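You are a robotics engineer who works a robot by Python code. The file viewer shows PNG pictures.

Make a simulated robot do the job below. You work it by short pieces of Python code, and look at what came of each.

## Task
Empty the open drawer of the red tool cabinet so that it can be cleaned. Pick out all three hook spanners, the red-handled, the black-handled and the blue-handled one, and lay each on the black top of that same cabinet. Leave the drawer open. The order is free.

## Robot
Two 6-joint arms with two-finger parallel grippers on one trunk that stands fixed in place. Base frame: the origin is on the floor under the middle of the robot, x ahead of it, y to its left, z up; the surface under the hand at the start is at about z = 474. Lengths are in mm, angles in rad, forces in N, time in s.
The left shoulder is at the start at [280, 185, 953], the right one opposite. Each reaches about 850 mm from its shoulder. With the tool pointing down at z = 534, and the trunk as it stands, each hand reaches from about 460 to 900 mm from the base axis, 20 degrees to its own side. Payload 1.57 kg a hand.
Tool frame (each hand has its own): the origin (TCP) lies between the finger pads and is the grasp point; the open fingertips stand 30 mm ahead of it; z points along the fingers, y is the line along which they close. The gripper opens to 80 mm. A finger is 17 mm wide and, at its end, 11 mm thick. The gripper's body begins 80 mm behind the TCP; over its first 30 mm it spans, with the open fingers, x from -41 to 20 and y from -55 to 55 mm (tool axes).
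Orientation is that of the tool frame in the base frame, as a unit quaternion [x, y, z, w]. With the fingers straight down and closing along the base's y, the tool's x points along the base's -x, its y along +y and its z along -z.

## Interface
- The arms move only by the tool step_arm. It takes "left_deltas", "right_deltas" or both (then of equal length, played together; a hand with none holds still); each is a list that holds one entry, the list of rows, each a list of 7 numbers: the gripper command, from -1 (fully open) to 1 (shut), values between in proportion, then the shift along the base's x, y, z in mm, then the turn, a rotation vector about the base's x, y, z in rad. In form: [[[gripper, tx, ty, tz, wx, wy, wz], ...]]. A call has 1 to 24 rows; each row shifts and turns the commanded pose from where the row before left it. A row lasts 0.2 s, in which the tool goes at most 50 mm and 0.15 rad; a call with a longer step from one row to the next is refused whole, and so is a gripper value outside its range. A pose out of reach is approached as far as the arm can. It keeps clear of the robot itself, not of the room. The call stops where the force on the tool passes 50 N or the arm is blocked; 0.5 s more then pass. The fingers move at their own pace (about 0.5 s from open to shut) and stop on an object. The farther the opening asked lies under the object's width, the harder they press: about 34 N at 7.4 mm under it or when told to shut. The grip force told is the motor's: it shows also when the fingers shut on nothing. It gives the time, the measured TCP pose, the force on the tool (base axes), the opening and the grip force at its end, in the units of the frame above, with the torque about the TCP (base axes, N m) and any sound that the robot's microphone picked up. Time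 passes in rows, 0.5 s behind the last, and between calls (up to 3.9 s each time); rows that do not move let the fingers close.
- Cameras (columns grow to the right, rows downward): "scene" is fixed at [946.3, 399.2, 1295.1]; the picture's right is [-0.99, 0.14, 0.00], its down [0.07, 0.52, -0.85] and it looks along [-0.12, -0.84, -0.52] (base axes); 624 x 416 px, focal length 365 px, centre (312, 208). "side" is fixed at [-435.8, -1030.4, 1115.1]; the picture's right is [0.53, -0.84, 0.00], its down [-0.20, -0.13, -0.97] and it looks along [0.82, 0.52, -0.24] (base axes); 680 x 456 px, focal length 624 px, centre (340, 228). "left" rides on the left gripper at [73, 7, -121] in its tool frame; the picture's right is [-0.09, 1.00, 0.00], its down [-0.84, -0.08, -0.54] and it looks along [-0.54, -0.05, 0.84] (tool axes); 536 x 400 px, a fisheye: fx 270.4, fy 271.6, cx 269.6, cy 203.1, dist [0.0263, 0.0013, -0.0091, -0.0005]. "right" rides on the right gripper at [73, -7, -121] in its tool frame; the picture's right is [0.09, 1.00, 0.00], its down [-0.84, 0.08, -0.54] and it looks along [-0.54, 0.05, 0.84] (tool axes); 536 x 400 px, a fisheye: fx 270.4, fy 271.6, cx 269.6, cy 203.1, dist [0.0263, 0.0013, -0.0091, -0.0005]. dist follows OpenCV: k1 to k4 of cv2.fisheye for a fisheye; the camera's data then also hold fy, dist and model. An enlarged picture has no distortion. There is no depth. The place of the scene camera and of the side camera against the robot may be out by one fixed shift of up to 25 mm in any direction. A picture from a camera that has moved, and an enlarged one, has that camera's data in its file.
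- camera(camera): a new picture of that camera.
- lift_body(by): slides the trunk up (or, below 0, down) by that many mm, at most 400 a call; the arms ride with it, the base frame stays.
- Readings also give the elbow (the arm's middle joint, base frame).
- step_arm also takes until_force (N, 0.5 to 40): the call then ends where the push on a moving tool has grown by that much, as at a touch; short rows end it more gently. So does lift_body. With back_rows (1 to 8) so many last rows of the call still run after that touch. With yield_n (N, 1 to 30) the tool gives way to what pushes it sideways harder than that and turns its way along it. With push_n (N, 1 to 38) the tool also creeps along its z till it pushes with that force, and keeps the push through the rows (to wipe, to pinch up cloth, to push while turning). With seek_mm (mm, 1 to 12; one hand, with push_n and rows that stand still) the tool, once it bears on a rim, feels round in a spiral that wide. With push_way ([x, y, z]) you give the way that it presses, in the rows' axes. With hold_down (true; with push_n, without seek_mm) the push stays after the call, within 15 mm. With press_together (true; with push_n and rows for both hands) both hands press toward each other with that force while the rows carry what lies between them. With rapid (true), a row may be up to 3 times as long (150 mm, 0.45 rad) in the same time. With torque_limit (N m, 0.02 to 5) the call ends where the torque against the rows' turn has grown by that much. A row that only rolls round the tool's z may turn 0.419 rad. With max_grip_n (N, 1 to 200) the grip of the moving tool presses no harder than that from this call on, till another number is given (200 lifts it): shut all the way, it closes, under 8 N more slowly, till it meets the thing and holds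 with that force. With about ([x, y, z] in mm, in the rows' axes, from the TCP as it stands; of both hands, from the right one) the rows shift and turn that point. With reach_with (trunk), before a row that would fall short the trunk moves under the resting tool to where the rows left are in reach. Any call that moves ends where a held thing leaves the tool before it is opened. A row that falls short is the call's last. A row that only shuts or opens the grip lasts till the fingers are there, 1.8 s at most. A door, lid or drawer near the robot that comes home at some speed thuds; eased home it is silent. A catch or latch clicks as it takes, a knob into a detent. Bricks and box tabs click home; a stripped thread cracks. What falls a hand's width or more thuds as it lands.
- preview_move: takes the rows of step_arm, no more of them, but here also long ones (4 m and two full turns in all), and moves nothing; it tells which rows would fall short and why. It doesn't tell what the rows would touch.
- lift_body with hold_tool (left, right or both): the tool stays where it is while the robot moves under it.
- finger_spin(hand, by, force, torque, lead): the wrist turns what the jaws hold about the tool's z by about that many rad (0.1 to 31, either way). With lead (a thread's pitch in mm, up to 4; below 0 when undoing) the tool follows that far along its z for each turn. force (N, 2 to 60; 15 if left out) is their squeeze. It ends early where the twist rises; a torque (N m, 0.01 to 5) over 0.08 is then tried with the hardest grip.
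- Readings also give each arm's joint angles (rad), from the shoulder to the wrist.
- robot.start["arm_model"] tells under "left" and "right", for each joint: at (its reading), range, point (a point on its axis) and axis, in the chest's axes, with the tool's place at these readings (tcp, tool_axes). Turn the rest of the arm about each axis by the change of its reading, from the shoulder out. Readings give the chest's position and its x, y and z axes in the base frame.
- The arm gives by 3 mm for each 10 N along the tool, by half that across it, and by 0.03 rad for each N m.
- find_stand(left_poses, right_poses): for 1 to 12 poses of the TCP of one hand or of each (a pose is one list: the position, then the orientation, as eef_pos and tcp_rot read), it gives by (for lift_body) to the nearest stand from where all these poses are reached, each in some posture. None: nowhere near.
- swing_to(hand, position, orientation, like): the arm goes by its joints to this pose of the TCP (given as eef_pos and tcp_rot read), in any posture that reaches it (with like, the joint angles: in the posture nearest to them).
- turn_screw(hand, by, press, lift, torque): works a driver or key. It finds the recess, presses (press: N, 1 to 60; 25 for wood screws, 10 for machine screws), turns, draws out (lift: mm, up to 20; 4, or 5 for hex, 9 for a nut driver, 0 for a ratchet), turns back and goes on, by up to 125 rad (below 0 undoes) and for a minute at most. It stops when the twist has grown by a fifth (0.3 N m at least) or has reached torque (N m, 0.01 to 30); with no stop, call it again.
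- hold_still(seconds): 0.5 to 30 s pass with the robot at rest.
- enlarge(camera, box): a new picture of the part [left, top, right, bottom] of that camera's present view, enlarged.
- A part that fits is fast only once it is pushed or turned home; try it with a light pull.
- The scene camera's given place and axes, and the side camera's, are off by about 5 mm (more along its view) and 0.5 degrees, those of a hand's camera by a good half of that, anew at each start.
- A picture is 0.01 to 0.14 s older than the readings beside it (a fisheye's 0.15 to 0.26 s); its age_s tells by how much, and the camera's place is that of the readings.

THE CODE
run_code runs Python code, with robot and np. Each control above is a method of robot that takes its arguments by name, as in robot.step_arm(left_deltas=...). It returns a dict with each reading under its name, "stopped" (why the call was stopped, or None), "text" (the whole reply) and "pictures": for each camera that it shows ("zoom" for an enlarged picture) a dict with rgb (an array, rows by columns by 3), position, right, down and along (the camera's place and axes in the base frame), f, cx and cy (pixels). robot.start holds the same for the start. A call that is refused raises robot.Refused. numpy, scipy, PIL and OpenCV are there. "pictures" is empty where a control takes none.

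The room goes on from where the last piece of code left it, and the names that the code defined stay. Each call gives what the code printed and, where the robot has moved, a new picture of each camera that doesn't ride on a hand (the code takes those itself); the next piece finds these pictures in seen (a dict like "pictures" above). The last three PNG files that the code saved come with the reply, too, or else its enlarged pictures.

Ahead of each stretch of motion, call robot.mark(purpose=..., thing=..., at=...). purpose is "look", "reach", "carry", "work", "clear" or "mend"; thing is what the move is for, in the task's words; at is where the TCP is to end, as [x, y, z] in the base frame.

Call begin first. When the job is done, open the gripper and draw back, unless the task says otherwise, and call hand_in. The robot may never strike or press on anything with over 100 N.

Request:
begin()

```text
The code runs in /workdir/runs/start0.
t: 0.0
left_eef_pos: [617.7, -94.3, 1146.7]
left_tcp_rot: [-0.001, 1.0, 0.0, 0.0]
left_wrist_force: [0.9, -0.2, -0.3]
left_ft_torque: [0.0, 0.0, 0.04]
left_opening: 79.9
left_grasp_force: 0.0
left_joint angles: [-0.693, 0.464, 0.0, 0.74, 0.0, 1.937, 0.693]
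left_elbow: [420.7, 70.3, 1231.7]
right_eef_pos: [371.7, -467.9, 1074.3]
right_tcp_rot: [0.0, 1.0, 0.0, -0.001]
right_wrist_force: [0.6, 0.6, -0.8]
right_ft_torque: [-0.02, -0.04, 0.02]
right_opening: 79.9
right_grasp_force: 0.0
right_joint angles: [1.258, -0.096, 0.0, 1.747, 0.0, 1.491, -1.258]
right_elbow: [280.7, -189.7, 1282.9]
trunk travel left (down, up): [-548.0, 442.0]
chest position: [280.0, -0.5, 957.0]
chest axes: [[1.0, 0.0, -0.0001], [0.0, 1.0, 0.0001], [0.0001, -0.0001, 1.0]]
at 0 s; pictures: scene, side
```

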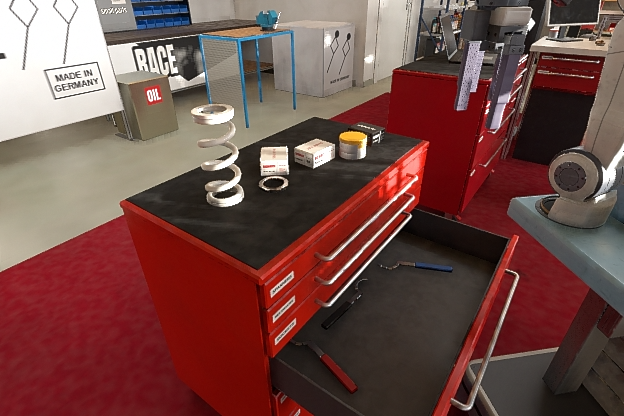

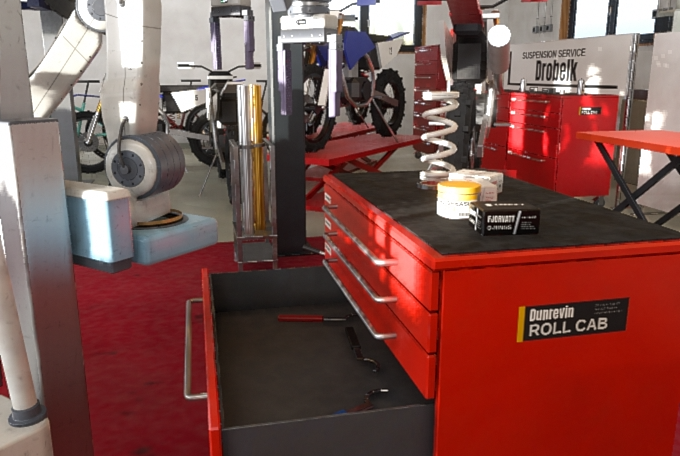

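```python
from PIL import Image
import json
print({k:(v if k not in('pictures',) else None) for k,v in robot.start.items()})
for k,p in robot.start['pictures'].items():
    print(k,{a:b for a,b in p.items() if a!='rgb'})
def save(p,n,s=1):
    im=Image.fromarray(np.asarray(p['rgb']).astype(np.uint8))
    if s!=1: im=im.resize((int(im.width*s),int(im.height*s)),Image.LANCZOS)
    im.save(n)
L0=robot.camera(camera='left')['pictures']; R0=robot.camera(camera='right')['pictures']
print(L0.keys())
save(L0['left'],'l0.png',2);save(R0['right'],'r0.png',2)
save(robot.start['pictures']['scene'],'s0.png',2)
print({a:b for a,b in L0['left'].items() if a!='rgb'})
```

```text
{'stopped': None, 'text': 't: 0.0\nleft_eef_pos: [617.7, -94.3, 1146.7]\nleft_tcp_rot: [-0.001, 1.0, 0.0, 0.0]\nleft_wrist_force: [0.9, -0.2, -0.3]\nleft_ft_torque: [0.0, 0.0, 0.04]\nleft_opening: 79.9\nleft_grasp_force: 0.0\nleft_joint angles: [-0.693, 0.464, 0.0, 0.74, 0.0, 1.937, 0.693]\nleft_elbow: [420.7, 70.3, 1231.7]\nright_eef_pos: [371.7, -467.9, 1074.3]\nright_tcp_rot: [0.0, 1.0, 0.0, -0.001]\nright_wrist_force: [0.6, 0.6, -0.8]\nright_ft_torque: [-0.02, -0.04, 0.02]\nright_opening: 79.9\nright_grasp_force: 0.0\nright_joint angles: [1.258, -0.096, 0.0, 1.747, 0.0, 1.491, -1.258]\nright_elbow: [280.7, -189.7, 1282.9]\ntrunk travel left (down, up): [-548.0, 442.0]\nchest position: [280.0, -0.5, 957.0]\nchest axes: [[1.0, 0.0, -0.0001], [0.0, 1.0, 0.0001], [0.0001, -0.0001, 1.0]]', 't': 0.0, 'left_eef_pos': [617.7, -94.3, 1146.7], 'left_tcp_rot': [-0.001, 1.0, 0.0, 0.0], 'left_wrist_force': [0.9, -0.2, -0.3], 'left_ft_torque': [0.0, 0.0, 0.04], 'left_opening': 79.9, 'left_grasp_force': 0.0, 'left_joint angles': [-0.693, 0.464, 0.0, 0.74, 0.0, 1.937, 0.693], 'left_elbow': [420.7, 70.3, 1231.7], 'right_eef_pos':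 [371.7, -467.9, 1074.3], 'right_tcp_rot': [0.0, 1.0, 0.0, -0.001], 'right_wrist_force': [0.6, 0.6, -0.8], 'right_ft_torque': [-0.02, -0.04, 0.02], 'right_opening': 79.9, 'right_grasp_force': 0.0, 'right_joint angles': [1.258, -0.096, 0.0, 1.747, 0.0, 1.491, -1.258], 'right_elbow': [280.7, -189.7, 1282.9], 'trunk travel left (down, up)': [-548.0, 442.0], 'chest position': [280.0, -0.5, 957.0], 'chest axes': [[1.0, 0.0, -0.0001], [0.0, 1.0, 0.0001], [0.0001, -0.0001, 1.0]], 'pictures': None, 'arm_model': {'left': {'at': [-0.69359, 0.46443, 0.0, 0.7395, 0.00052, 1.93749, 0.69359], 'range': [[-1.95477, 1.95477], [-0.31416, 2.70526], [0.0, 0.0], [0.03491, 2.56563], [-2.86234, 2.86234], [-2.00713, 2.00713], [-3.00197, 3.00197]], 'point': [[-0.1, 185.1, -103.9], [-0.1, 185.1, -3.9], [33.9, 156.8, 84.3], [137.5, 70.7, 274.0], [194.6, 23.2, 340.6], [336.8, -95.1, 411.7], [336.8, -95.1, 341.7]], 'axis': [[-0.0001, 0.0001, 1.0], [0.6393, 0.7689, 0.0], [0.0, 0.0, 0.0], [0.6393, 0.7689, 0.0], [-0.7178, 0.5968, -0.3587], [0.6395, 0.7688, -0.0005], [0.0002, 0.0005, 1.0]], 'slides': [False, False, False, False, False, False, False], 'tcp': [336.8, -95.2, 186.7], 'tool_axes': [[-1.0, 0.0002, 0.0002], [0.0002, 1.0, -0.0005], [-0.0002, -0.0005, -1.0]]}, 'right': {'at': [1.25908, -0.09547, 0.0, 1.7469, 0.0, 1.49051, -1.25908], 'range': [[-1.95477, 1.95477], [-0.31416, 2.70526], [0.0, 0.0], [0.03491, 2.56563], [-2.86234, 2.86234], [-2.00713, 2.00713], [-3.00197, 3.00197]], 'point': [[-0.1, -184.9, -103.9], [-0.1, -184.9, -3.9], [-3.0, -176.0, 94.3], [1.1, -188.7, 326.6], [30.5, -279.9, 354.5], [91.1, -467.9, 338.6], [91.1, -467.9, 268.6]], 'axis': [[0.0001, -0.0001, -1.0], [0.9518, 0.3068, 0.0], [0.0, 0.0, 0.0], [0.9518, 0.3068, 0.0], [0.3058, -0.9487, -0.0804], [0.9518, 0.3068, 0.0001], [0.0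, 0.0003, -1.0]], 'slides': [False, False, False, False, False, False, False], 'tcp': [91.1, -467.8, 113.6], 'tool_axes': [[-1.0, 0.0, 0.0], [0.0, 1.0, 0.0003], [0.0, 0.0003, -1.0]]}}}
scene {'position': array([ 946.3,  399.2, 1295.1]), 'right': array([-0.9897,  0.1435,  0.    ]), 'down': array([ 0.075 ,  0.5172, -0.8526]), 'along': array([-0.1223, -0.8438, -0.5226]), 'f': 365.2, 'cx': 312.0, 'cy': 208.0, 'age_s': 0.031}
right {'position': array([ 297.8, -474.6, 1196.9]), 'right': array([-9.120e-02,  9.959e-01, -6.000e-04]), 'down': array([0.8373, 0.077 , 0.5414]), 'along': array([ 0.5392,  0.0488, -0.8407]), 'f': 270.4, 'cx': 269.6, 'cy': 203.1, 'fy': 271.6, 'dist': array([ 0.0263,  0.0013, -0.0091, -0.0005]), 'model': 'fisheye', 'age_s': 0.225}
left {'position': array([ 543.6,  -85.9, 1268. ]), 'right': array([ 9.240e-02,  9.957e-01, -9.000e-04]), 'down': array([ 0.8373, -0.0772,  0.5412]), 'along': array([ 0.5389, -0.0507, -0.8408]), 'f': 270.4, 'cx': 269.6, 'cy': 203.1, 'fy': 271.6, 'dist': array([ 0.0263,  0.0013, -0.0091, -0.0005]), 'model': 'fisheye', 'age_s': 0.185}
side {'position': array([ -435.8, -1030.4,  1115.1]), 'right': array([ 0.5348, -0.845 ,  0.    ]), 'down': array([-0.2   , -0.1266, -0.9716]), 'along': array([ 0.821 ,  0.5196, -0.2367]), 'f': 623.5, 'cx': 340.0, 'cy': 228.0, 'age_s': 0.049}
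dict_keys(['left'])
{'position': array([ 543.6,  -85.9, 1268. ]), 'right': array([ 9.240e-02,  9.957e-01, -9.000e-04]), 'down': array([ 0.8373, -0.0772,  0.5412]), 'along': array([ 0.5389, -0.0507, -0.8408]), 'f': 270.4, 'cx': 269.6, 'cy': 203.1, 'fy': 271.6, 'dist': array([ 0.0263,  0.0013, -0.0091, -0.0005]), 'model': 'fisheye', 'age_s': 0.185}
at 0 s; pictures: l0.png, r0.png, s0.png
```

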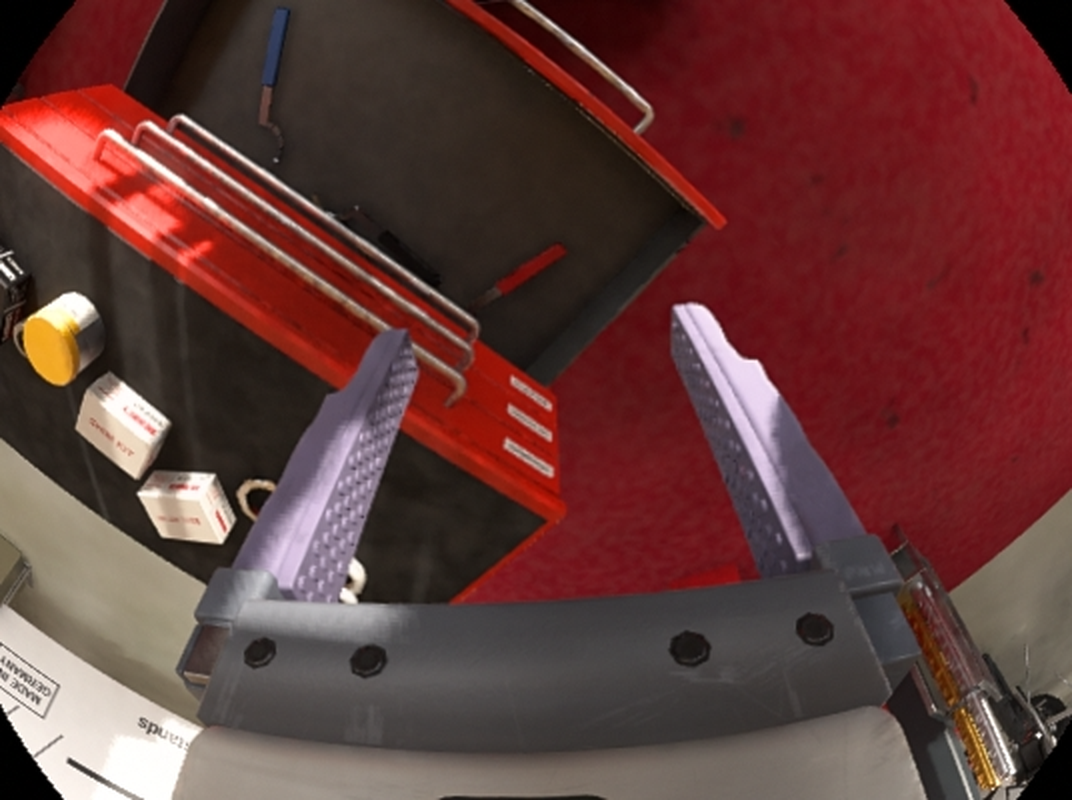

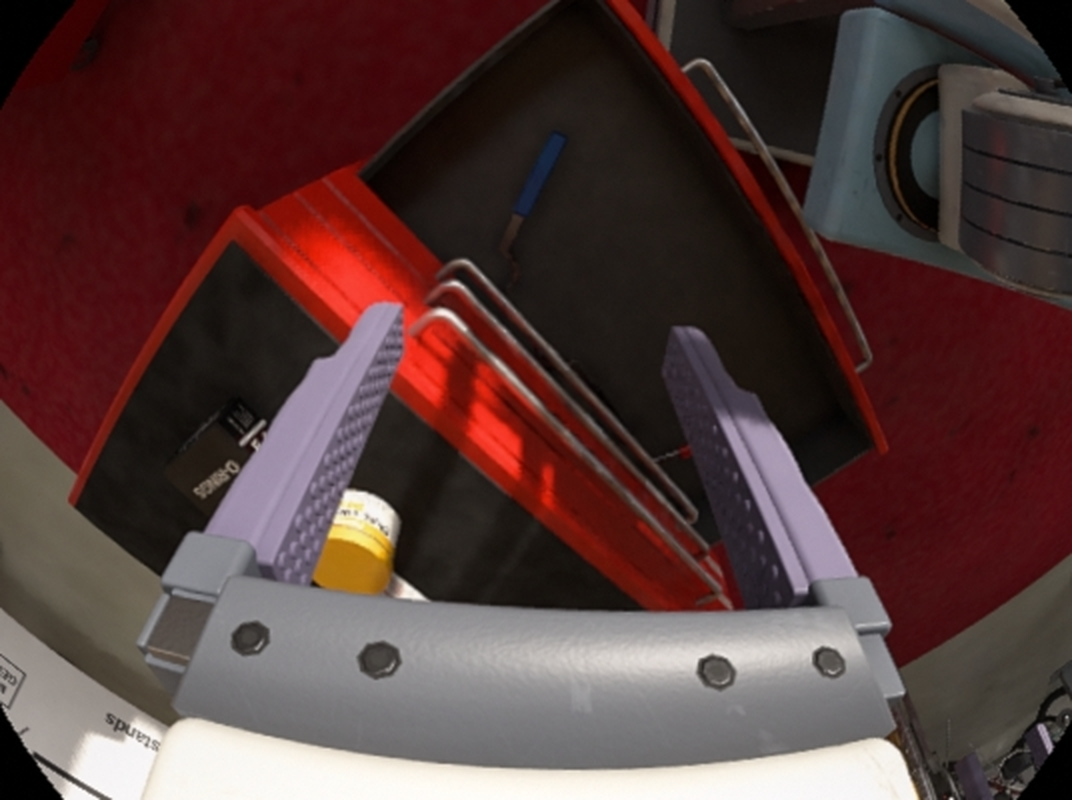

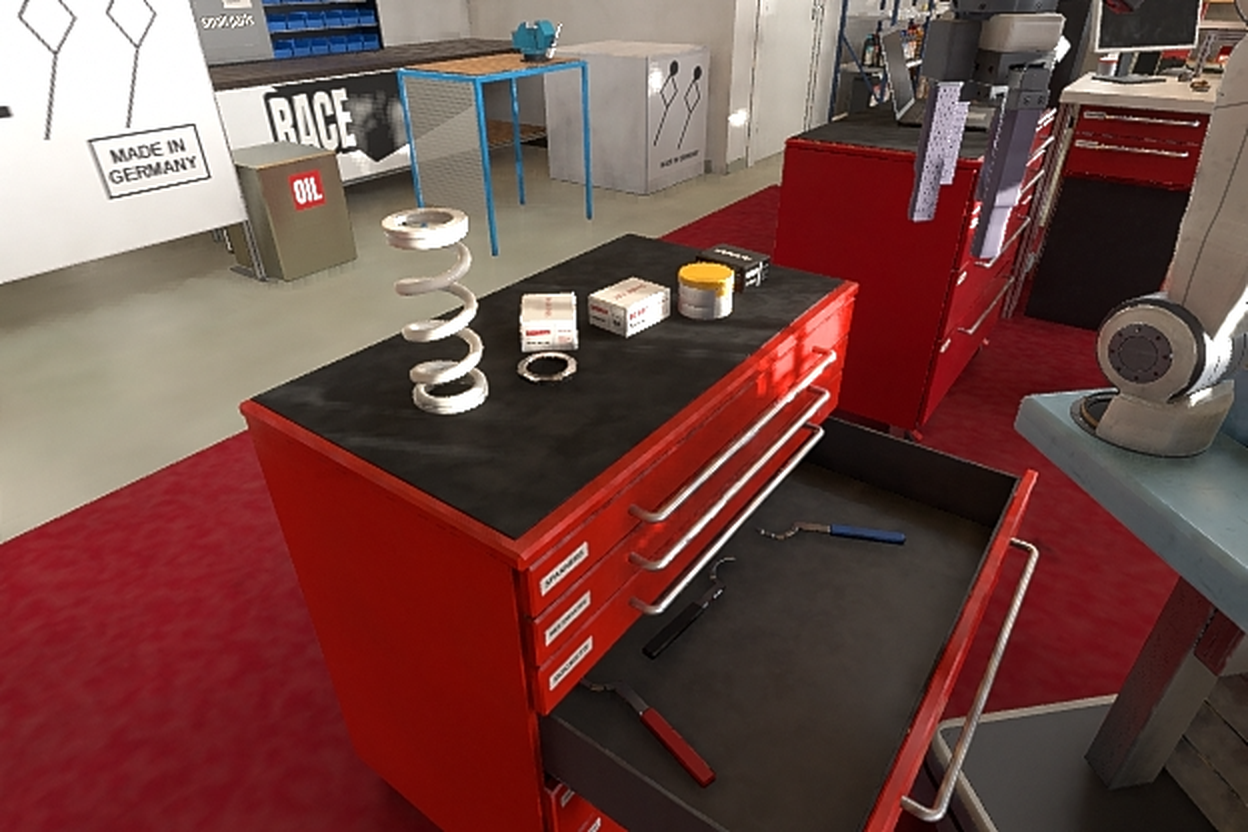

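```python
S0=robot.start['pictures']
Z={}
def zoom(cam,box,name,show=True):
    r=robot.enlarge(camera=cam,box=box)
    p=r['pictures']['zoom']; Z[name]=p
    if show: save(p,name+'.png')
    print(name,p['rgb'].shape,{a:b for a,b in p.items() if a!='rgb'})
    return p
zoom('scene',[260,230,470,416],'sc1')
zoom('side',[250,290,440,440],'si1')
zoom('left',[100,0,300,190],'l1')
```

```text
sc1 (416, 624, 3) {'position': array([ 946.3,  399.2, 1295.1]), 'right': array([-0.9897,  0.1435,  0.    ]), 'down': array([ 0.075 ,  0.5172, -0.8526]), 'along': array([-0.1223, -0.8438, -0.5226]), 'f': 816.8, 'cx': 193.5, 'cy': -49.2, 'age_s': 0.031}
si1 (456, 680, 3) {'position': array([ -435.8, -1030.4,  1115.1]), 'right': array([ 0.5348, -0.845 ,  0.    ]), 'down': array([-0.2   , -0.1266, -0.9716]), 'along': array([ 0.821 ,  0.5196, -0.2367]), 'f': 1895.4, 'cx': 324.8, 'cy': -188.5, 'age_s': 0.049}
l1 (536, 536, 3) {'position': array([ 543.6,  -85.9, 1268. ]), 'right': array([ 9.240e-02,  9.957e-01, -9.000e-04]), 'down': array([ 0.8373, -0.0772,  0.5412]), 'along': array([ 0.5389, -0.0507, -0.8408]), 'f': 509.0, 'cx': 465.9, 'cy': 558.0, 'age_s': 0.185}
at 0 s; pictures: sc1.png, si1.png, l1.png
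```

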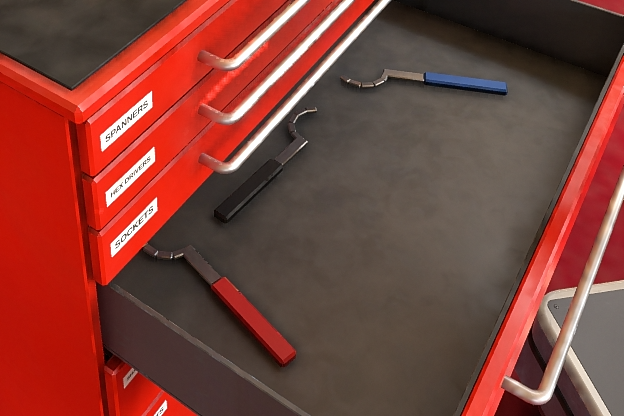

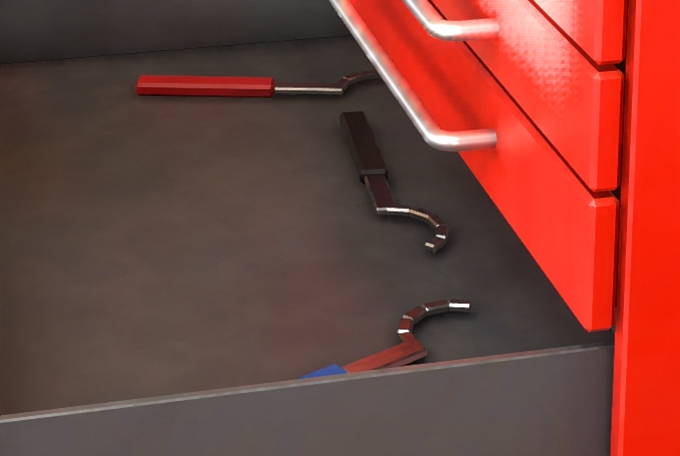

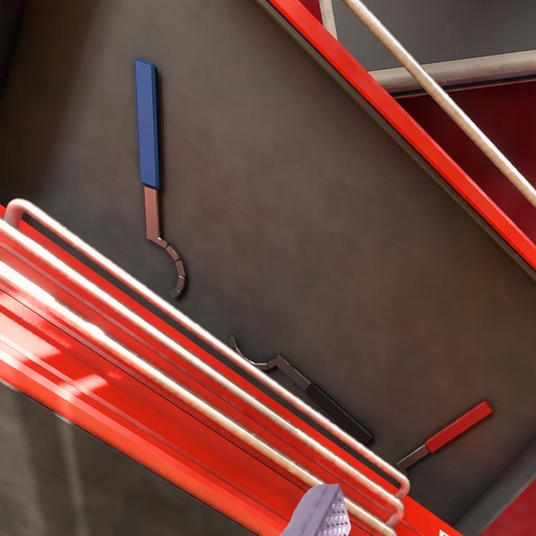

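```python
zoom('scene',[280,325,375,405],'sc_red')
zoom('scene',[310,270,385,340],'sc_blk')
zoom('scene',[370,240,465,295],'sc_blu')
```

```text
sc_red (416, 624, 3) {'position': array([ 946.3,  399.2, 1295.1]), 'right': array([-0.9897,  0.1435,  0.    ]), 'down': array([ 0.075 ,  0.5172, -0.8526]), 'along': array([-0.1223, -0.8438, -0.5226]), 'f': 1899.0, 'cx': 231.4, 'cy': -608.4, 'age_s': 0.031}
sc_blk (416, 624, 3) {'position': array([ 946.3,  399.2, 1295.1]), 'right': array([-0.9897,  0.1435,  0.    ]), 'down': array([ 0.075 ,  0.5172, -0.8526]), 'along': array([-0.1223, -0.8438, -0.5226]), 'f': 2170.2, 'cx': 101.0, 'cy': -368.5, 'age_s': 0.031}
sc_blu (416, 624, 3) {'position': array([ 946.3,  399.2, 1295.1]), 'right': array([-0.9897,  0.1435,  0.    ]), 'down': array([ 0.075 ,  0.5172, -0.8526]), 'along': array([-0.1223, -0.8438, -0.5226]), 'f': 2398.7, 'cx': -381.0, 'cy': -182.8, 'age_s': 0.031}
at 0 s; pictures: sc_red.png, sc_blk.png, sc_blu.png
```

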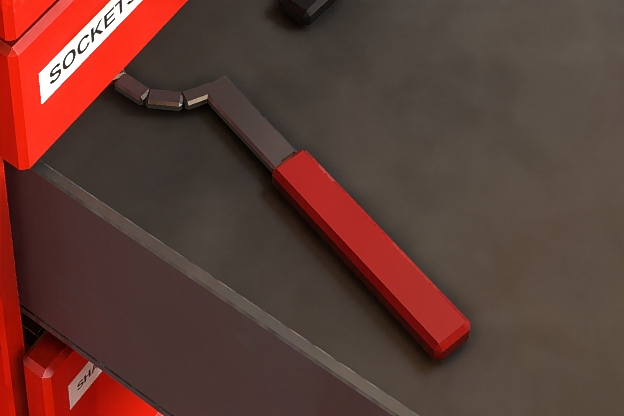

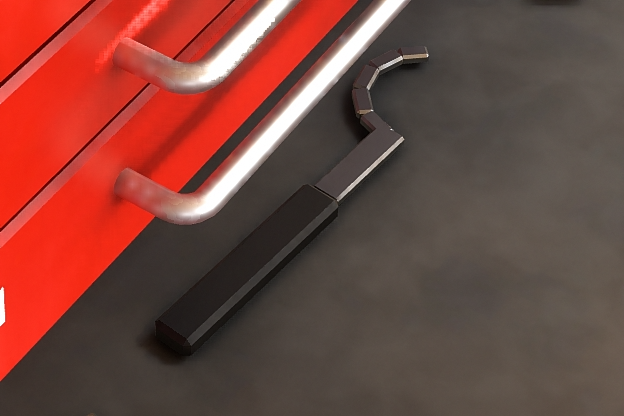

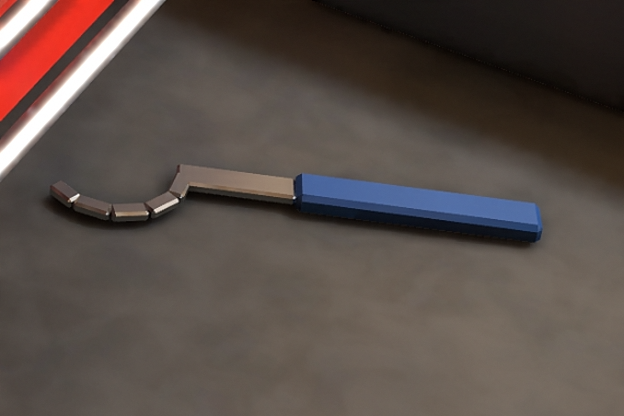

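```python
zoom('left',[215,105,300,175],'l_red')
zoom('left',[150,85,235,155],'l_blk')
zoom('right',[220,55,315,155],'r_blu')
```

```text
l_red (536, 536, 3) {'position': array([ 543.6,  -85.9, 1268. ]), 'right': array([ 9.240e-02,  9.957e-01, -9.000e-04]), 'down': array([ 0.8373, -0.0772,  0.5412]), 'along': array([ 0.5389, -0.0507, -0.8408]), 'f': 1621.2, 'cx': 345.2, 'cy': 661.2, 'age_s': 0.185}
l_blk (536, 536, 3) {'position': array([ 543.6,  -85.9, 1268. ]), 'right': array([ 9.240e-02,  9.957e-01, -9.000e-04]), 'down': array([ 0.8373, -0.0772,  0.5412]), 'along': array([ 0.5389, -0.0507, -0.8408]), 'f': 1437.3, 'cx': 722.3, 'cy': 752.1, 'age_s': 0.185}
r_blu (536, 536, 3) {'position': array([ 297.8, -474.6, 1196.9]), 'right': array([-9.120e-02,  9.959e-01, -6.000e-04]), 'down': array([0.8373, 0.077 , 0.5414]), 'along': array([ 0.5392,  0.0488, -0.8407]), 'f': 1248.3, 'cx': 279.0, 'cy': 758.9, 'age_s': 0.225}
at 0 s; pictures: l_red.png, l_blk.png, r_blu.png
```

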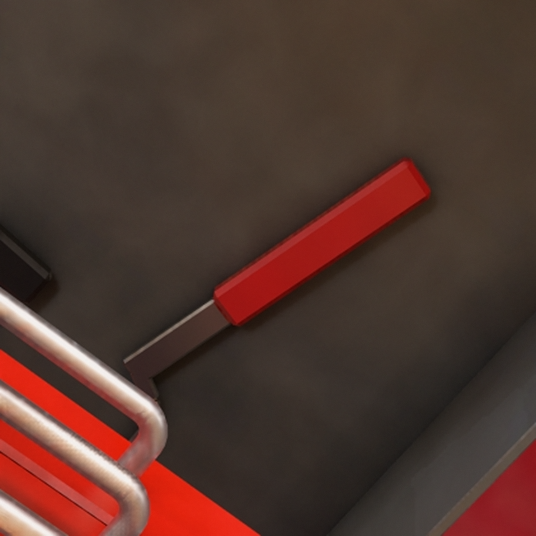

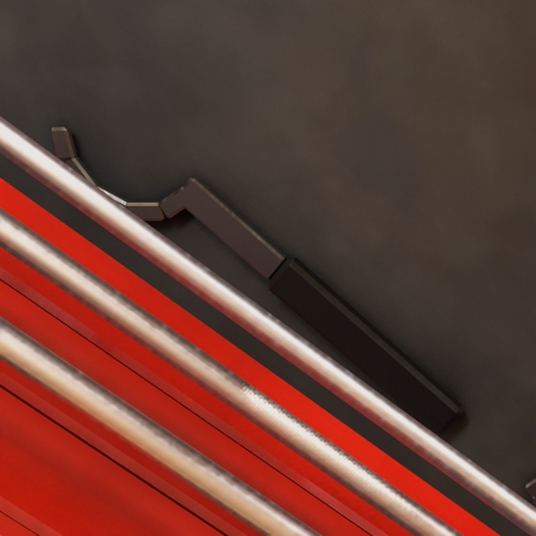

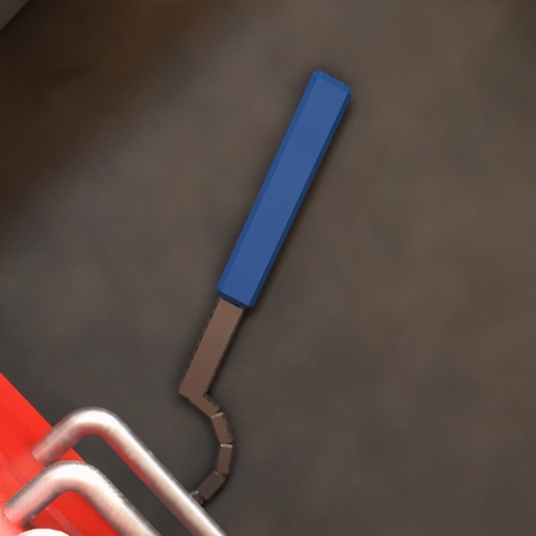

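```python
import cv2
def ray(p,u,v):
    if p.get('model')=='fisheye':
        K=np.array([[p['f'],0,p['cx']],[0,p['fy'],p['cy']],[0,0,1]])
        x,y=cv2.fisheye.undistortPoints(np.array([[[u,v]]],float),K,np.array(p['dist'],float))[0,0]
    else:
        x=(u-p['cx'])/p['f']; y=(v-p['cy'])/p.get('fy',p['f'])
    d=np.array(p['along'])+x*np.array(p['right'])+y*np.array(p['down'])
    return np.array(p['position'],float),d/np.linalg.norm(d)
def proj(p,P):
    P=np.atleast_2d(np.array(P,float))-p['position']
    c=np.stack([P@p['right'],P@p['down'],P@p['along']],1)
    if p.get('model')=='fisheye':
        r=np.hypot(c[:,0],c[:,1]); th=np.arctan2(r,c[:,2]); k=p['dist']
        td=th*(1+k[0]*th**2+k[1]*th**4+k[2]*th**6+k[3]*th**8)
        return np.stack([p['cx']+p['f']*td*c[:,0]/r,p['cy']+p['fy']*td*c[:,1]/r],1)
    return np.stack([p['cx']+p['f']*c[:,0]/c[:,2],p['cy']+p['f']*c[:,1]/c[:,2]],1)
def tri(obs):
    A=np.zeros((3,3));b=np.zeros(3);rs=[ray(*o) for o in obs]
    for o,d in rs:
        M=np.eye(3)-np.outer(d,d);A+=M;b+=M@o
    P=np.linalg.solve(A,b)
    return P.round(1),[round(float(np.linalg.norm(np.cross(P-o,d))),1) for o,d in rs]
def onz(p,u,v,z):
    o,d=ray(p,u,v);return (o+d*(z-o[2])/d[2]).round(1)
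zoom('left',[110,0,180,85],'l_blu')
zoom('left',[200,145,300,270],'l_cor')
zoom('scene',[245,235,365,365],'sc_cor')
```

```text
l_blu (536, 536, 3) {'position': array([ 543.6,  -85.9, 1268. ]), 'right': array([ 9.240e-02,  9.957e-01, -9.000e-04]), 'down': array([ 0.8373, -0.0772,  0.5412]), 'along': array([ 0.5389, -0.0507, -0.8408]), 'f': 914.0, 'cx': 819.3, 'cy': 974.2, 'age_s': 0.185}
l_cor (536, 536, 3) {'position': array([ 543.6,  -85.9, 1268. ]), 'right': array([ 9.240e-02,  9.957e-01, -9.000e-04]), 'down': array([ 0.8373, -0.0772,  0.5412]), 'along': array([ 0.5389, -0.0507, -0.8408]), 'f': 1121.8, 'cx': 353.5, 'cy': 248.3, 'age_s': 0.185}
sc_cor (416, 624, 3) {'position': array([ 946.3,  399.2, 1295.1]), 'right': array([-0.9897,  0.1435,  0.    ]), 'down': array([ 0.075 ,  0.5172, -0.8526]), 'along': array([-0.1223, -0.8438, -0.5226]), 'f': 1168.6, 'cx': 334.4, 'cy': -86.4, 'age_s': 0.031}
at 0 s; pictures: l_blu.png, l_cor.png, sc_cor.png
```

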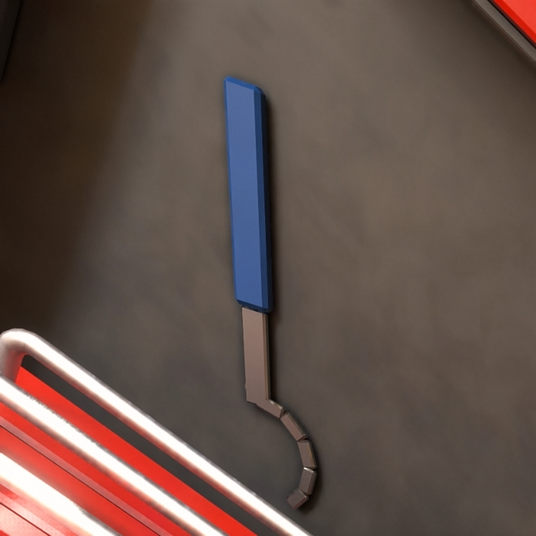

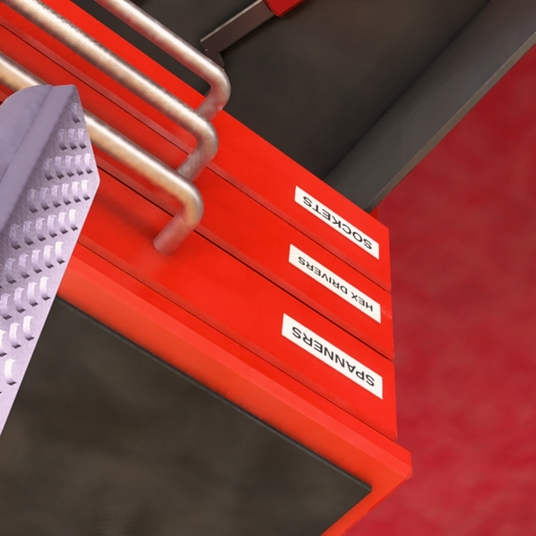

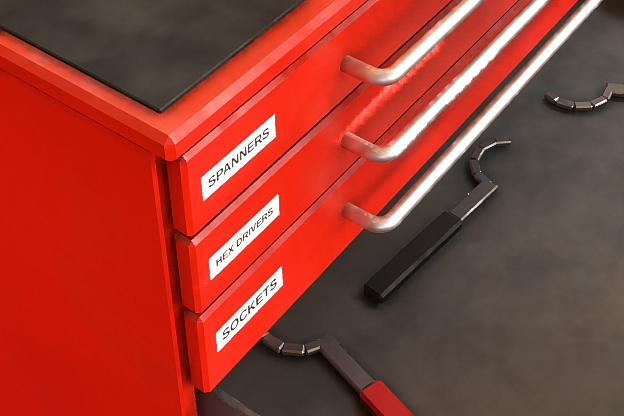

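```python
zoom('right',[105,70,250,190],'r_cor')
zoom('side',[350,235,470,410],'si_cor')
zoom('scene',[380,125,530,290],'sc_cor2')
```

```text
r_cor (536, 536, 3) {'position': array([ 297.8, -474.6, 1196.9]), 'right': array([-9.120e-02,  9.959e-01, -6.000e-04]), 'down': array([0.8373, 0.077 , 0.5414]), 'along': array([ 0.5392,  0.0488, -0.8407]), 'f': 783.8, 'cx': 592.6, 'cy': 525.3, 'age_s': 0.225}
si_cor (456, 680, 3) {'position': array([ -435.8, -1030.4,  1115.1]), 'right': array([ 0.5348, -0.845 ,  0.    ]), 'down': array([-0.2   , -0.1266, -0.9716]), 'along': array([ 0.821 ,  0.5196, -0.2367]), 'f': 1624.6, 'cx': 157.6, 'cy': -18.2, 'age_s': 0.049}
sc_cor2 (416, 624, 3) {'position': array([ 946.3,  399.2, 1295.1]), 'right': array([-0.9897,  0.1435,  0.    ]), 'down': array([ 0.075 ,  0.5172, -0.8526]), 'along': array([-0.1223, -0.8438, -0.5226]), 'f': 920.7, 'cx': -48.5, 'cy': 209.3, 'age_s': 0.031}
at 0 s; pictures: r_cor.png, si_cor.png, sc_cor2.png
```

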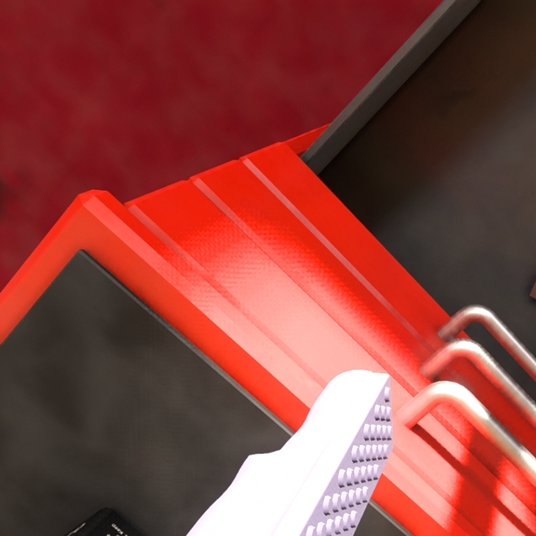

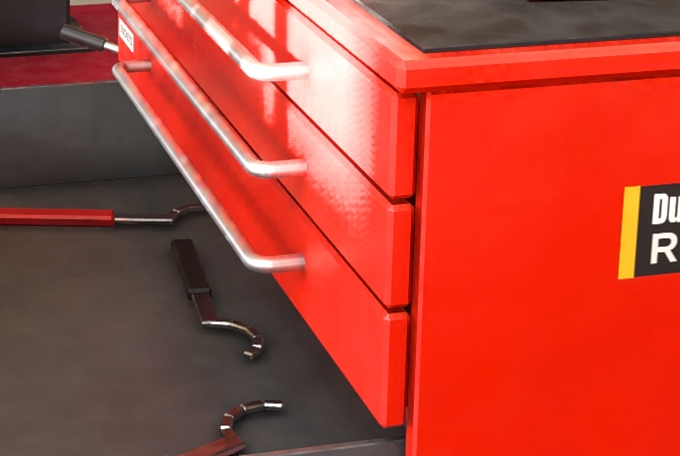

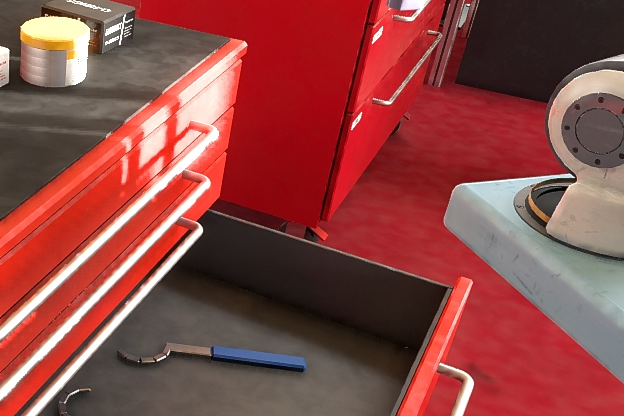

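```python
from scipy.optimize import least_squares
from scipy.spatial.transform import Rotation as Rot
F={
'blu_butt':[('l_blu',242,83),('r_blu',333,83),('sc_blu',535,212)],
'blu_neck':[('l_blu',250,301),('r_blu',236,297),('sc_blu',302,186)],
'blu_cor':[('l_blu',247,400),('r_blu',180,392),('sc_blu',180,165),('si1',425,350)],
'red_butt':[('l_red',416,179),('sc_red',452,333),('si1',140,79)],
'red_neck':[('l_red',228,309),('sc_red',291,165),('si1',272,81)],
'red_cor':[('l_red',125,361),('sc_red',226,76),('si1',342,90)],
'blk_cor':[('l_blk',192,179),('sc_blk',404,138),('si1',377,209)],
'blk_neck':[('l_blk',283,275),('sc_blk',321,193),('si1',374,171)],
'blk_butt':[('sc_blk',174,327),('si1',352,112)],
'blk_tip':[('l_blk',59,128),('sc_blk',427,50),('si1',429,246)],
'matL':[('l_cor',371,489),('sc_cor',160,110)],
'matR':[('r_cor',82,250),('si_cor',422,50),('sc_cor2',230,39)],
'sp_tr':[('l_cor',283,335),('sc_cor',275,114)],
'sp_br':[('l_cor',284,314),('sc_cor',275,137)],
'sp_tl':[('l_cor',382,399),('sc_cor',201,178)],
'so_br':[('l_cor',296,186),('sc_cor',283,285)],
'so_bl':[('l_cor',379,243),('sc_cor',218,352)],
'h1L':[('l_cor',162,246),('sc_cor',346,65)],
'h1R':[('r_cor',403,421),('si_cor',306,70),('sc_cor2',192,125)],
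'h3R':[('r_cor',441,335),('si_cor',303,262),('sc_cor2',178,221)],
'd3R':[('r_cor',283,142),('si_cor',388,427)],
'd3L':[('l_cor',388,227),('sc_cor',207,392)],
}
camof=lambda n:{'l':'left','r':'right','sc':'scene','si':'side'}[('sc' if n.startswith('sc') else 'si' if n.startswith('si') else n[0])]
cams=['left','right','scene','side']
def corr(p,c):
    q=dict(p);R=Rot.from_rotvec(c[3:6]).as_matrix()
    q['position']=p['position']+c[:3]
    for k in('right','down','along'):q[k]=R@p[k]
    return q
P0={k:tri([(Z[n],u,v) for n,u,v in o]) for k,o in F.items()}
for k in P0:print(k,P0[k])
keys=list(F)
def unpack(x):
    C={c:x[i*6:i*6+6].copy() for i,c in enumerate(cams)}
    sh=x[24:27]
    C['scene'][:3]+=sh;C['side'][:3]+=sh
    return C,x[27:].reshape(-1,3)
def res(x):
    C,P=unpack(x);r=[]
    for k,Pk in zip(keys,P):
        for n,u,v in F[k]:
            r+=list((proj(corr(Z[n],C[camof(n)]),Pk)[0]-[u,v])/1.5)
    for i,c in enumerate(cams):
        s=(3,0.005) if i<2 else (5,0.009)
        r+=list(x[i*6:i*6+3]/s[0])+list(x[i*6+3:i*6+6]/s[1])
    r+=list(x[24:27]/14)
    return np.array(r)
x0=np.r_[np.zeros(27),np.concatenate([P0[k][0] for k in keys])]
s=least_squares(res,x0,x_scale='jac');C,P=unpack(s.x)
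print(s.cost,{c:C[c].round(4) for c in C})
PP=dict(zip(keys,P))
for k in PP:print(k,PP[k].round(1))
```

```text
blu_butt (array([ 353. , -441.1,  491.4]), [11.2, 4.7, 10.7])
blu_neck (array([ 459.5, -482.7,  487.7]), [9.1, 3.5, 9.3])
blu_cor (array([ 515.5, -505.6,  494.6]), [8.8, 8.9, 8.1, 5.2])
red_butt (array([773.8, -76.2, 503.2]), [6.1, 5.6, 1.2])
red_neck (array([ 830.4, -173. ,  501.7]), [6.6, 4.1, 3.1])
red_cor (array([ 853.7, -229.7,  498.4]), [6.7, 4.4, 2.4])
blk_cor (array([ 673.9, -372.7,  498.2]), [6.9, 5.7, 1.2])
blk_neck (array([ 724.9, -339. ,  500.6]), [7.7, 6.1, 1.6])
blk_butt (array([ 814.3, -268. ,  503.8]), [2.1, 2.1])
blk_tip (array([ 644.5, -433.2,  497.5]), [7.6, 6.7, 0.9])
matL (array([ 968.7, -118.8,  846.4]), [5.1, 5.1])
matR (array([ 408. , -683.5,  853.1]), [8.4, 6.5, 10.8])
sp_tr (array([ 899.4, -159. ,  799.9]), [5.3, 5.3])
sp_br (array([ 899.9, -159.6,  780.4]), [5.2, 5.2])
sp_tl (array([ 948.4, -110.6,  798.9]), [5.0, 5.0])
so_br (array([ 897.9, -158.9,  643.7]), [5.0, 5.0])
so_bl (array([ 946.2, -109.4,  643.7]), [5.2, 5.2])
h1L (array([ 845.6, -215. ,  788.6]), [5.1, 5.1])
h1R (array([ 502.2, -560.9,  795.7]), [6.7, 6.8, 7.6])
h3R (array([ 501.3, -561.7,  657.2]), [7.6, 6.6, 7.7])
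d3R (array([ 384.4, -673.6,  624.4]), [1.2, 1.2])
d3L (array([ 955. , -103.7,  611.3]), [5.9, 5.9])
17.898799912135935 {'left': array([-4.7910e-01, -3.4893e+00,  2.4546e+00, -3.7000e-03,  1.8000e-03,
       -1.1000e-03]), 'right': array([ 6.6820e-01,  3.4049e+00, -2.4512e+00,  8.0000e-04, -5.0000e-04,
        3.8000e-03]), 'scene': array([-4.3441e+00,  4.2800e+00,  2.8680e-01,  9.0000e-04, -5.6000e-03,
       -9.2000e-03]), 'side': array([-4.415e+00, -3.647e-01, -4.477e-01, -2.500e-03,  8.700e-03,
       -4.000e-03])}
blu_butt [ 349.7 -438.9  490.9]
blu_neck [ 456.1 -479.6  489.4]
blu_cor [ 511.1 -507.3  487.6]
red_butt [771.2 -80.3 488.8]
red_neck [ 827.5 -178.5  487.7]
red_cor [ 850.8 -235.9  485.6]
blk_cor [ 667.9 -379.4  486.9]
blk_neck [ 719.7 -345.6  489.2]
blk_butt [ 807.1 -274.2  490.1]
blk_tip [ 637.9 -440.2  487. ]
matL [ 965.  -122.   844.7]
matR [ 402.2 -682.   846.5]
sp_tr [ 895.6 -162.1  797.7]
sp_br [ 896.2 -162.7  777.9]
sp_tl [ 945.2 -113.7  796.4]
so_br [ 895.2 -162.7  638.6]
so_bl [ 944.1 -113.1  638.5]
h1L [ 841.3 -218.   786.5]
h1R [ 498.1 -559.5  789.2]
h3R [ 497.  -560.5  649.9]
d3R [ 388.1 -673.8  609.3]
d3L [ 953.2 -107.5  605.5]
at 0 s; pictures: none, as the robot has not moved
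```

```python
zoom('side',[255,0,365,130],'si_gr')
zoom('scene',[440,0,560,140],'sc_gr')
zoom('side',[190,0,280,90],'si_gl')
```

```text
si_gr (456, 680, 3) {'position': array([ -435.8, -1030.4,  1115.1]), 'right': array([ 0.5348, -0.845 ,  0.    ]), 'down': array([-0.2   , -0.1266, -0.9716]), 'along': array([ 0.821 ,  0.5196, -0.2367]), 'f': 2187.0, 'cx': 445.2, 'cy': 799.8, 'age_s': 0.049}
sc_gr (416, 624, 3) {'position': array([ 946.3,  399.2, 1295.1]), 'right': array([-0.9897,  0.1435,  0.    ]), 'down': array([ 0.075 ,  0.5172, -0.8526]), 'along': array([-0.1223, -0.8438, -0.5226]), 'f': 1085.1, 'cx': -246.6, 'cy': 618.1, 'age_s': 0.031}
si_gl (456, 680, 3) {'position': array([ -435.8, -1030.4,  1115.1]), 'right': array([ 0.5348, -0.845 ,  0.    ]), 'down': array([-0.2   , -0.1266, -0.9716]), 'along': array([ 0.821 ,  0.5196, -0.2367]), 'f': 3158.9, 'cx': 872.0, 'cy': 1155.2, 'age_s': 0.049}
at 0 s; pictures: si_gr.png, sc_gr.png, si_gl.png
```

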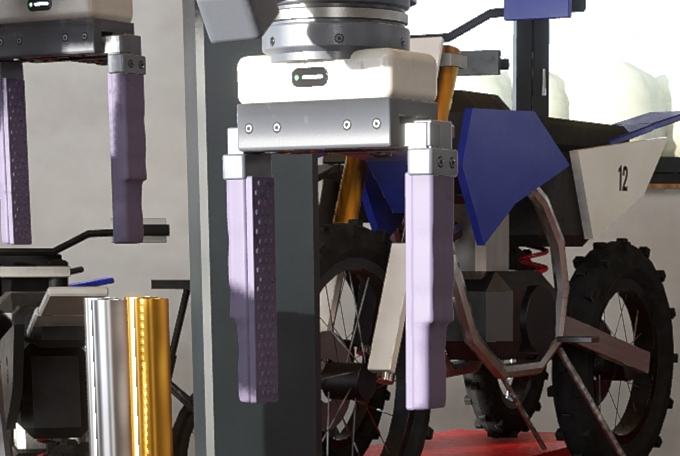

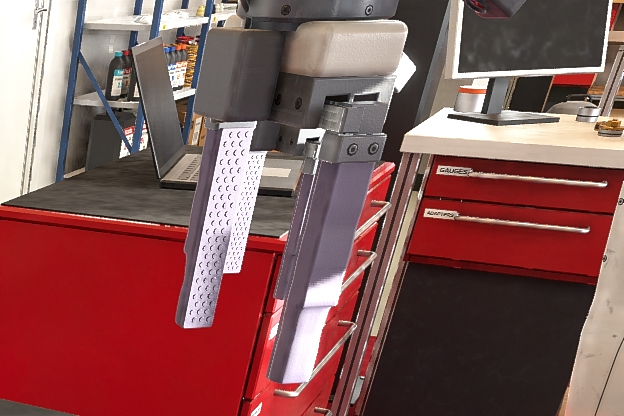

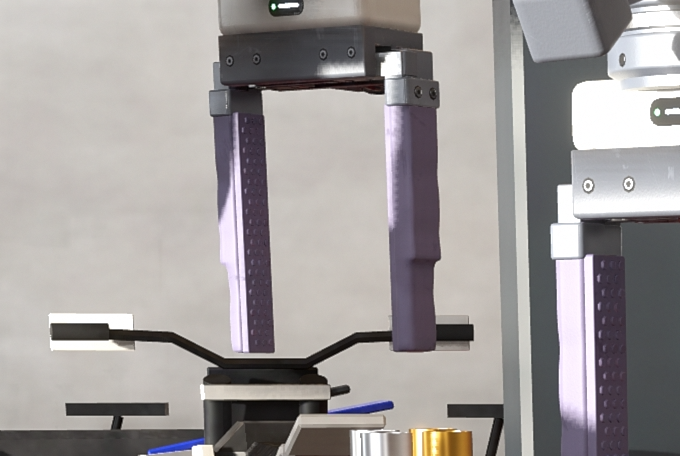

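```python
zoom('scene',[115,95,435,290],'sc_top')
zoom('side',[315,80,680,280],'si_top')
zoom('side',[0,0,340,300],'si_chest')
```

```text
sc_top (416, 624, 3) {'position': array([ 946.3,  399.2, 1295.1]), 'right': array([-0.9897,  0.1435,  0.    ]), 'down': array([ 0.075 ,  0.5172, -0.8526]), 'along': array([-0.1223, -0.8438, -0.5226]), 'f': 712.1, 'cx': 384.1, 'cy': 238.2, 'age_s': 0.031}
si_top (456, 680, 3) {'position': array([ -435.8, -1030.4,  1115.1]), 'right': array([ 0.5348, -0.845 ,  0.    ]), 'down': array([-0.2   , -0.1266, -0.9716]), 'along': array([ 0.821 ,  0.5196, -0.2367]), 'f': 1161.5, 'cx': 46.6, 'cy': 317.4, 'age_s': 0.049}
si_chest (456, 680, 3) {'position': array([ -435.8, -1030.4,  1115.1]), 'right': array([ 0.5348, -0.845 ,  0.    ]), 'down': array([-0.2   , -0.1266, -0.9716]), 'along': array([ 0.821 ,  0.5196, -0.2367]), 'f': 947.7, 'cx': 516.8, 'cy': 346.6, 'age_s': 0.049}
at 0 s; pictures: sc_top.png, si_top.png, si_chest.png
```

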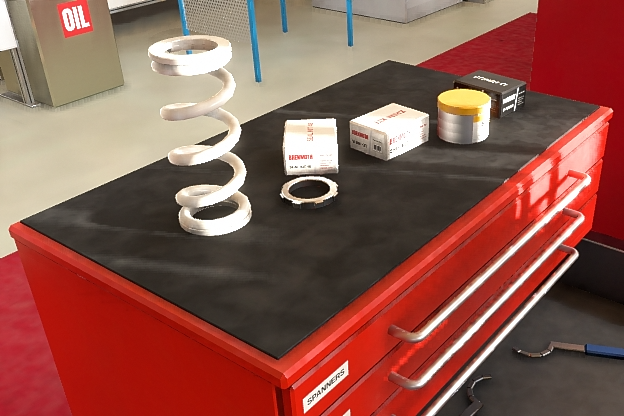

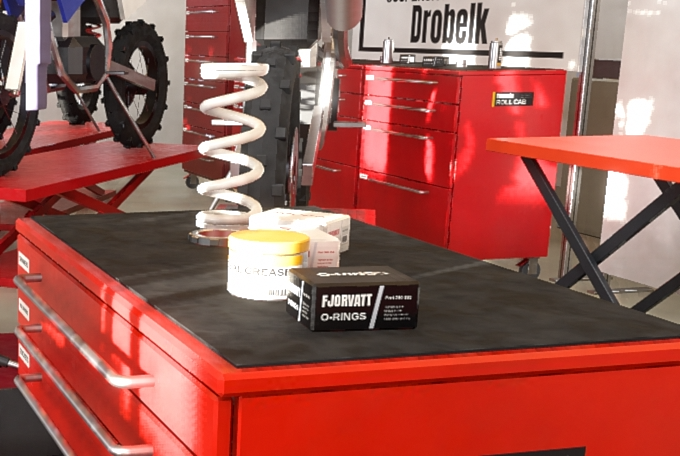

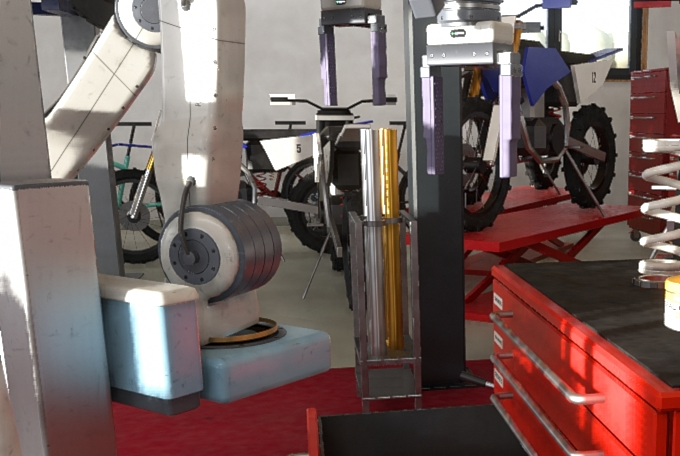

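```python
A=PP['matL']-PP['matR'];A[2]=0;A/=np.linalg.norm(A);N=np.array([-A[1],A[0],0]);UP=np.array([0,0,1.])
O=(PP['matL']+PP['matR'])/2;O[2]=0
O=O+N*np.mean([(PP[k]-O)@N for k in('sp_tr','sp_br','sp_tl','so_br','so_bl','h1L','h1R','h3R')])
cab=lambda P:np.array([(P-O)@A,(P-O)@N,P[2]]).round(1)
base=lambda a,n,z:O+a*A+n*N+z*UP
print(O,A,N)
for k in PP:print(k,cab(PP[k]))
Zc={n:corr(Z[n],C[camof(n)]) for n in Z}
sc=corr(S0['scene'],C['scene']);si=corr(S0['side'],C['side']);lc=corr(L0['left'],C['left']);rc=corr(R0['right'],C['right'])
def ona(p,u,v,a):
    o,d=ray(p,u,v);return cab(o+d*((a-(o-O)@A)/(d@A)))
print('handle outer', ona(Zc['si_cor'],240,258,-242),ona(Zc['si_cor'],262,272,-242),ona(Zc['si_cor'],280,256,-242),ona(Zc['si_cor'],112,68,242))
print('drawer front top L',tri([(lc,722/2,222/2),(rc,884/2,449/2),(si,204,268)]),cab(tri([(lc,722/2,222/2),(rc,884/2,449/2),(si,204,268)])[0]))
print('chest corner',tri([(Zc['sc_cor2'],456,186),(rc,848/2,10/2)]))
def ortho(p,z,a0=-450,a1=450,n0=-480,n1=480,s=1):
    aa,nn=np.meshgrid(np.arange(a1,a0,-1/s),np.arange(n0,n1,1/s))
    P=O+aa.reshape(-1,1)*A+nn.reshape(-1,1)*N+z*UP
    uv=proj(p,P).astype(np.float32)
    im=cv2.remap(np.asarray(p['rgb']).astype(np.uint8),uv[:,0].reshape(aa.shape),uv[:,1].reshape(aa.shape),cv2.INTER_CUBIC)
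    for a in range(-400,401,100):
        cv2.line(im,(int((a1-a)*s),0),(int((a1-a)*s),im.shape[0]),(0,160,0),1);cv2.putText(im,str(a),(int((a1-a)*s)+2,12),0,0.4,(0,255,0))
    for n in range(-400,401,100):
        cv2.line(im,(0,int((n-n0)*s)),(im.shape[1],int((n-n0)*s)),(0,160,0),1);cv2.putText(im,str(n),(2,int((n-n0)*s)-2),0,0.4,(0,255,0))
    return im
Image.fromarray(ortho(Zc['sc_top'],845,n1=50)).save('o1.png')
Image.fromarray(ortho(lc,845,n1=50)).save('o2.png')
Image.fromarray(ortho(Zc['sc1'],486,n0=-120,n1=420)).save('o3.png')
```

```text
[ 669.56500245 -387.89406403    0.        ] [0.7088669  0.70534227 0.        ] [-0.70534227  0.7088669   0.        ]
blu_butt [-262.7  189.4  490.9]
blu_neck [-216.    85.5  489.4]
blu_cor [-196.6   27.1  487.6]
red_butt [289.  146.3 488.8]
red_neck [259.6  37.  487.7]
red_cor [235.7 -20.1 485.6]
blk_cor [  4.8   7.1 486.9]
blk_neck [ 65.4  -5.4 489.2]
blk_butt [177.7 -16.4 490.1]
blk_tip [-59.3 -14.7 487. ]
matL [396.9 -19.9 844.7]
matR [-396.9  -19.9  846.5]
sp_tr [3.195e+02 7.000e-01 7.977e+02]
sp_br [ 3.195e+02 -2.000e-01  7.779e+02]
sp_tl [ 3.888e+02 -1.000e-01  7.964e+02]
so_br [3.188e+02 5.000e-01 6.386e+02]
so_bl [388.4   1.1 638.5]
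h1L [ 2.416e+02 -7.000e-01  7.865e+02]
h1R [-2.425e+02 -7.000e-01  7.892e+02]
h3R [-2.441e+02 -6.000e-01  6.499e+02]
d3R [-401.2   -4.1  609.3]
d3L [398.9  -1.3 605.5]
handle outer [-242.    44.2  656.8] [-242.    28.3  644.8] [-242.    15.6  655.4] [242.   38.2 646.8]
drawer front top L (array([712.6, 124.8, 600.6]), [2.2, 4.2, 2.6]) [392.1 333.1 600.6]
chest corner (array([ 252.7, -312.7,  836.5]), [57.8, 57.8])
at 0 s; pictures: o1.png, o2.png, o3.png
```

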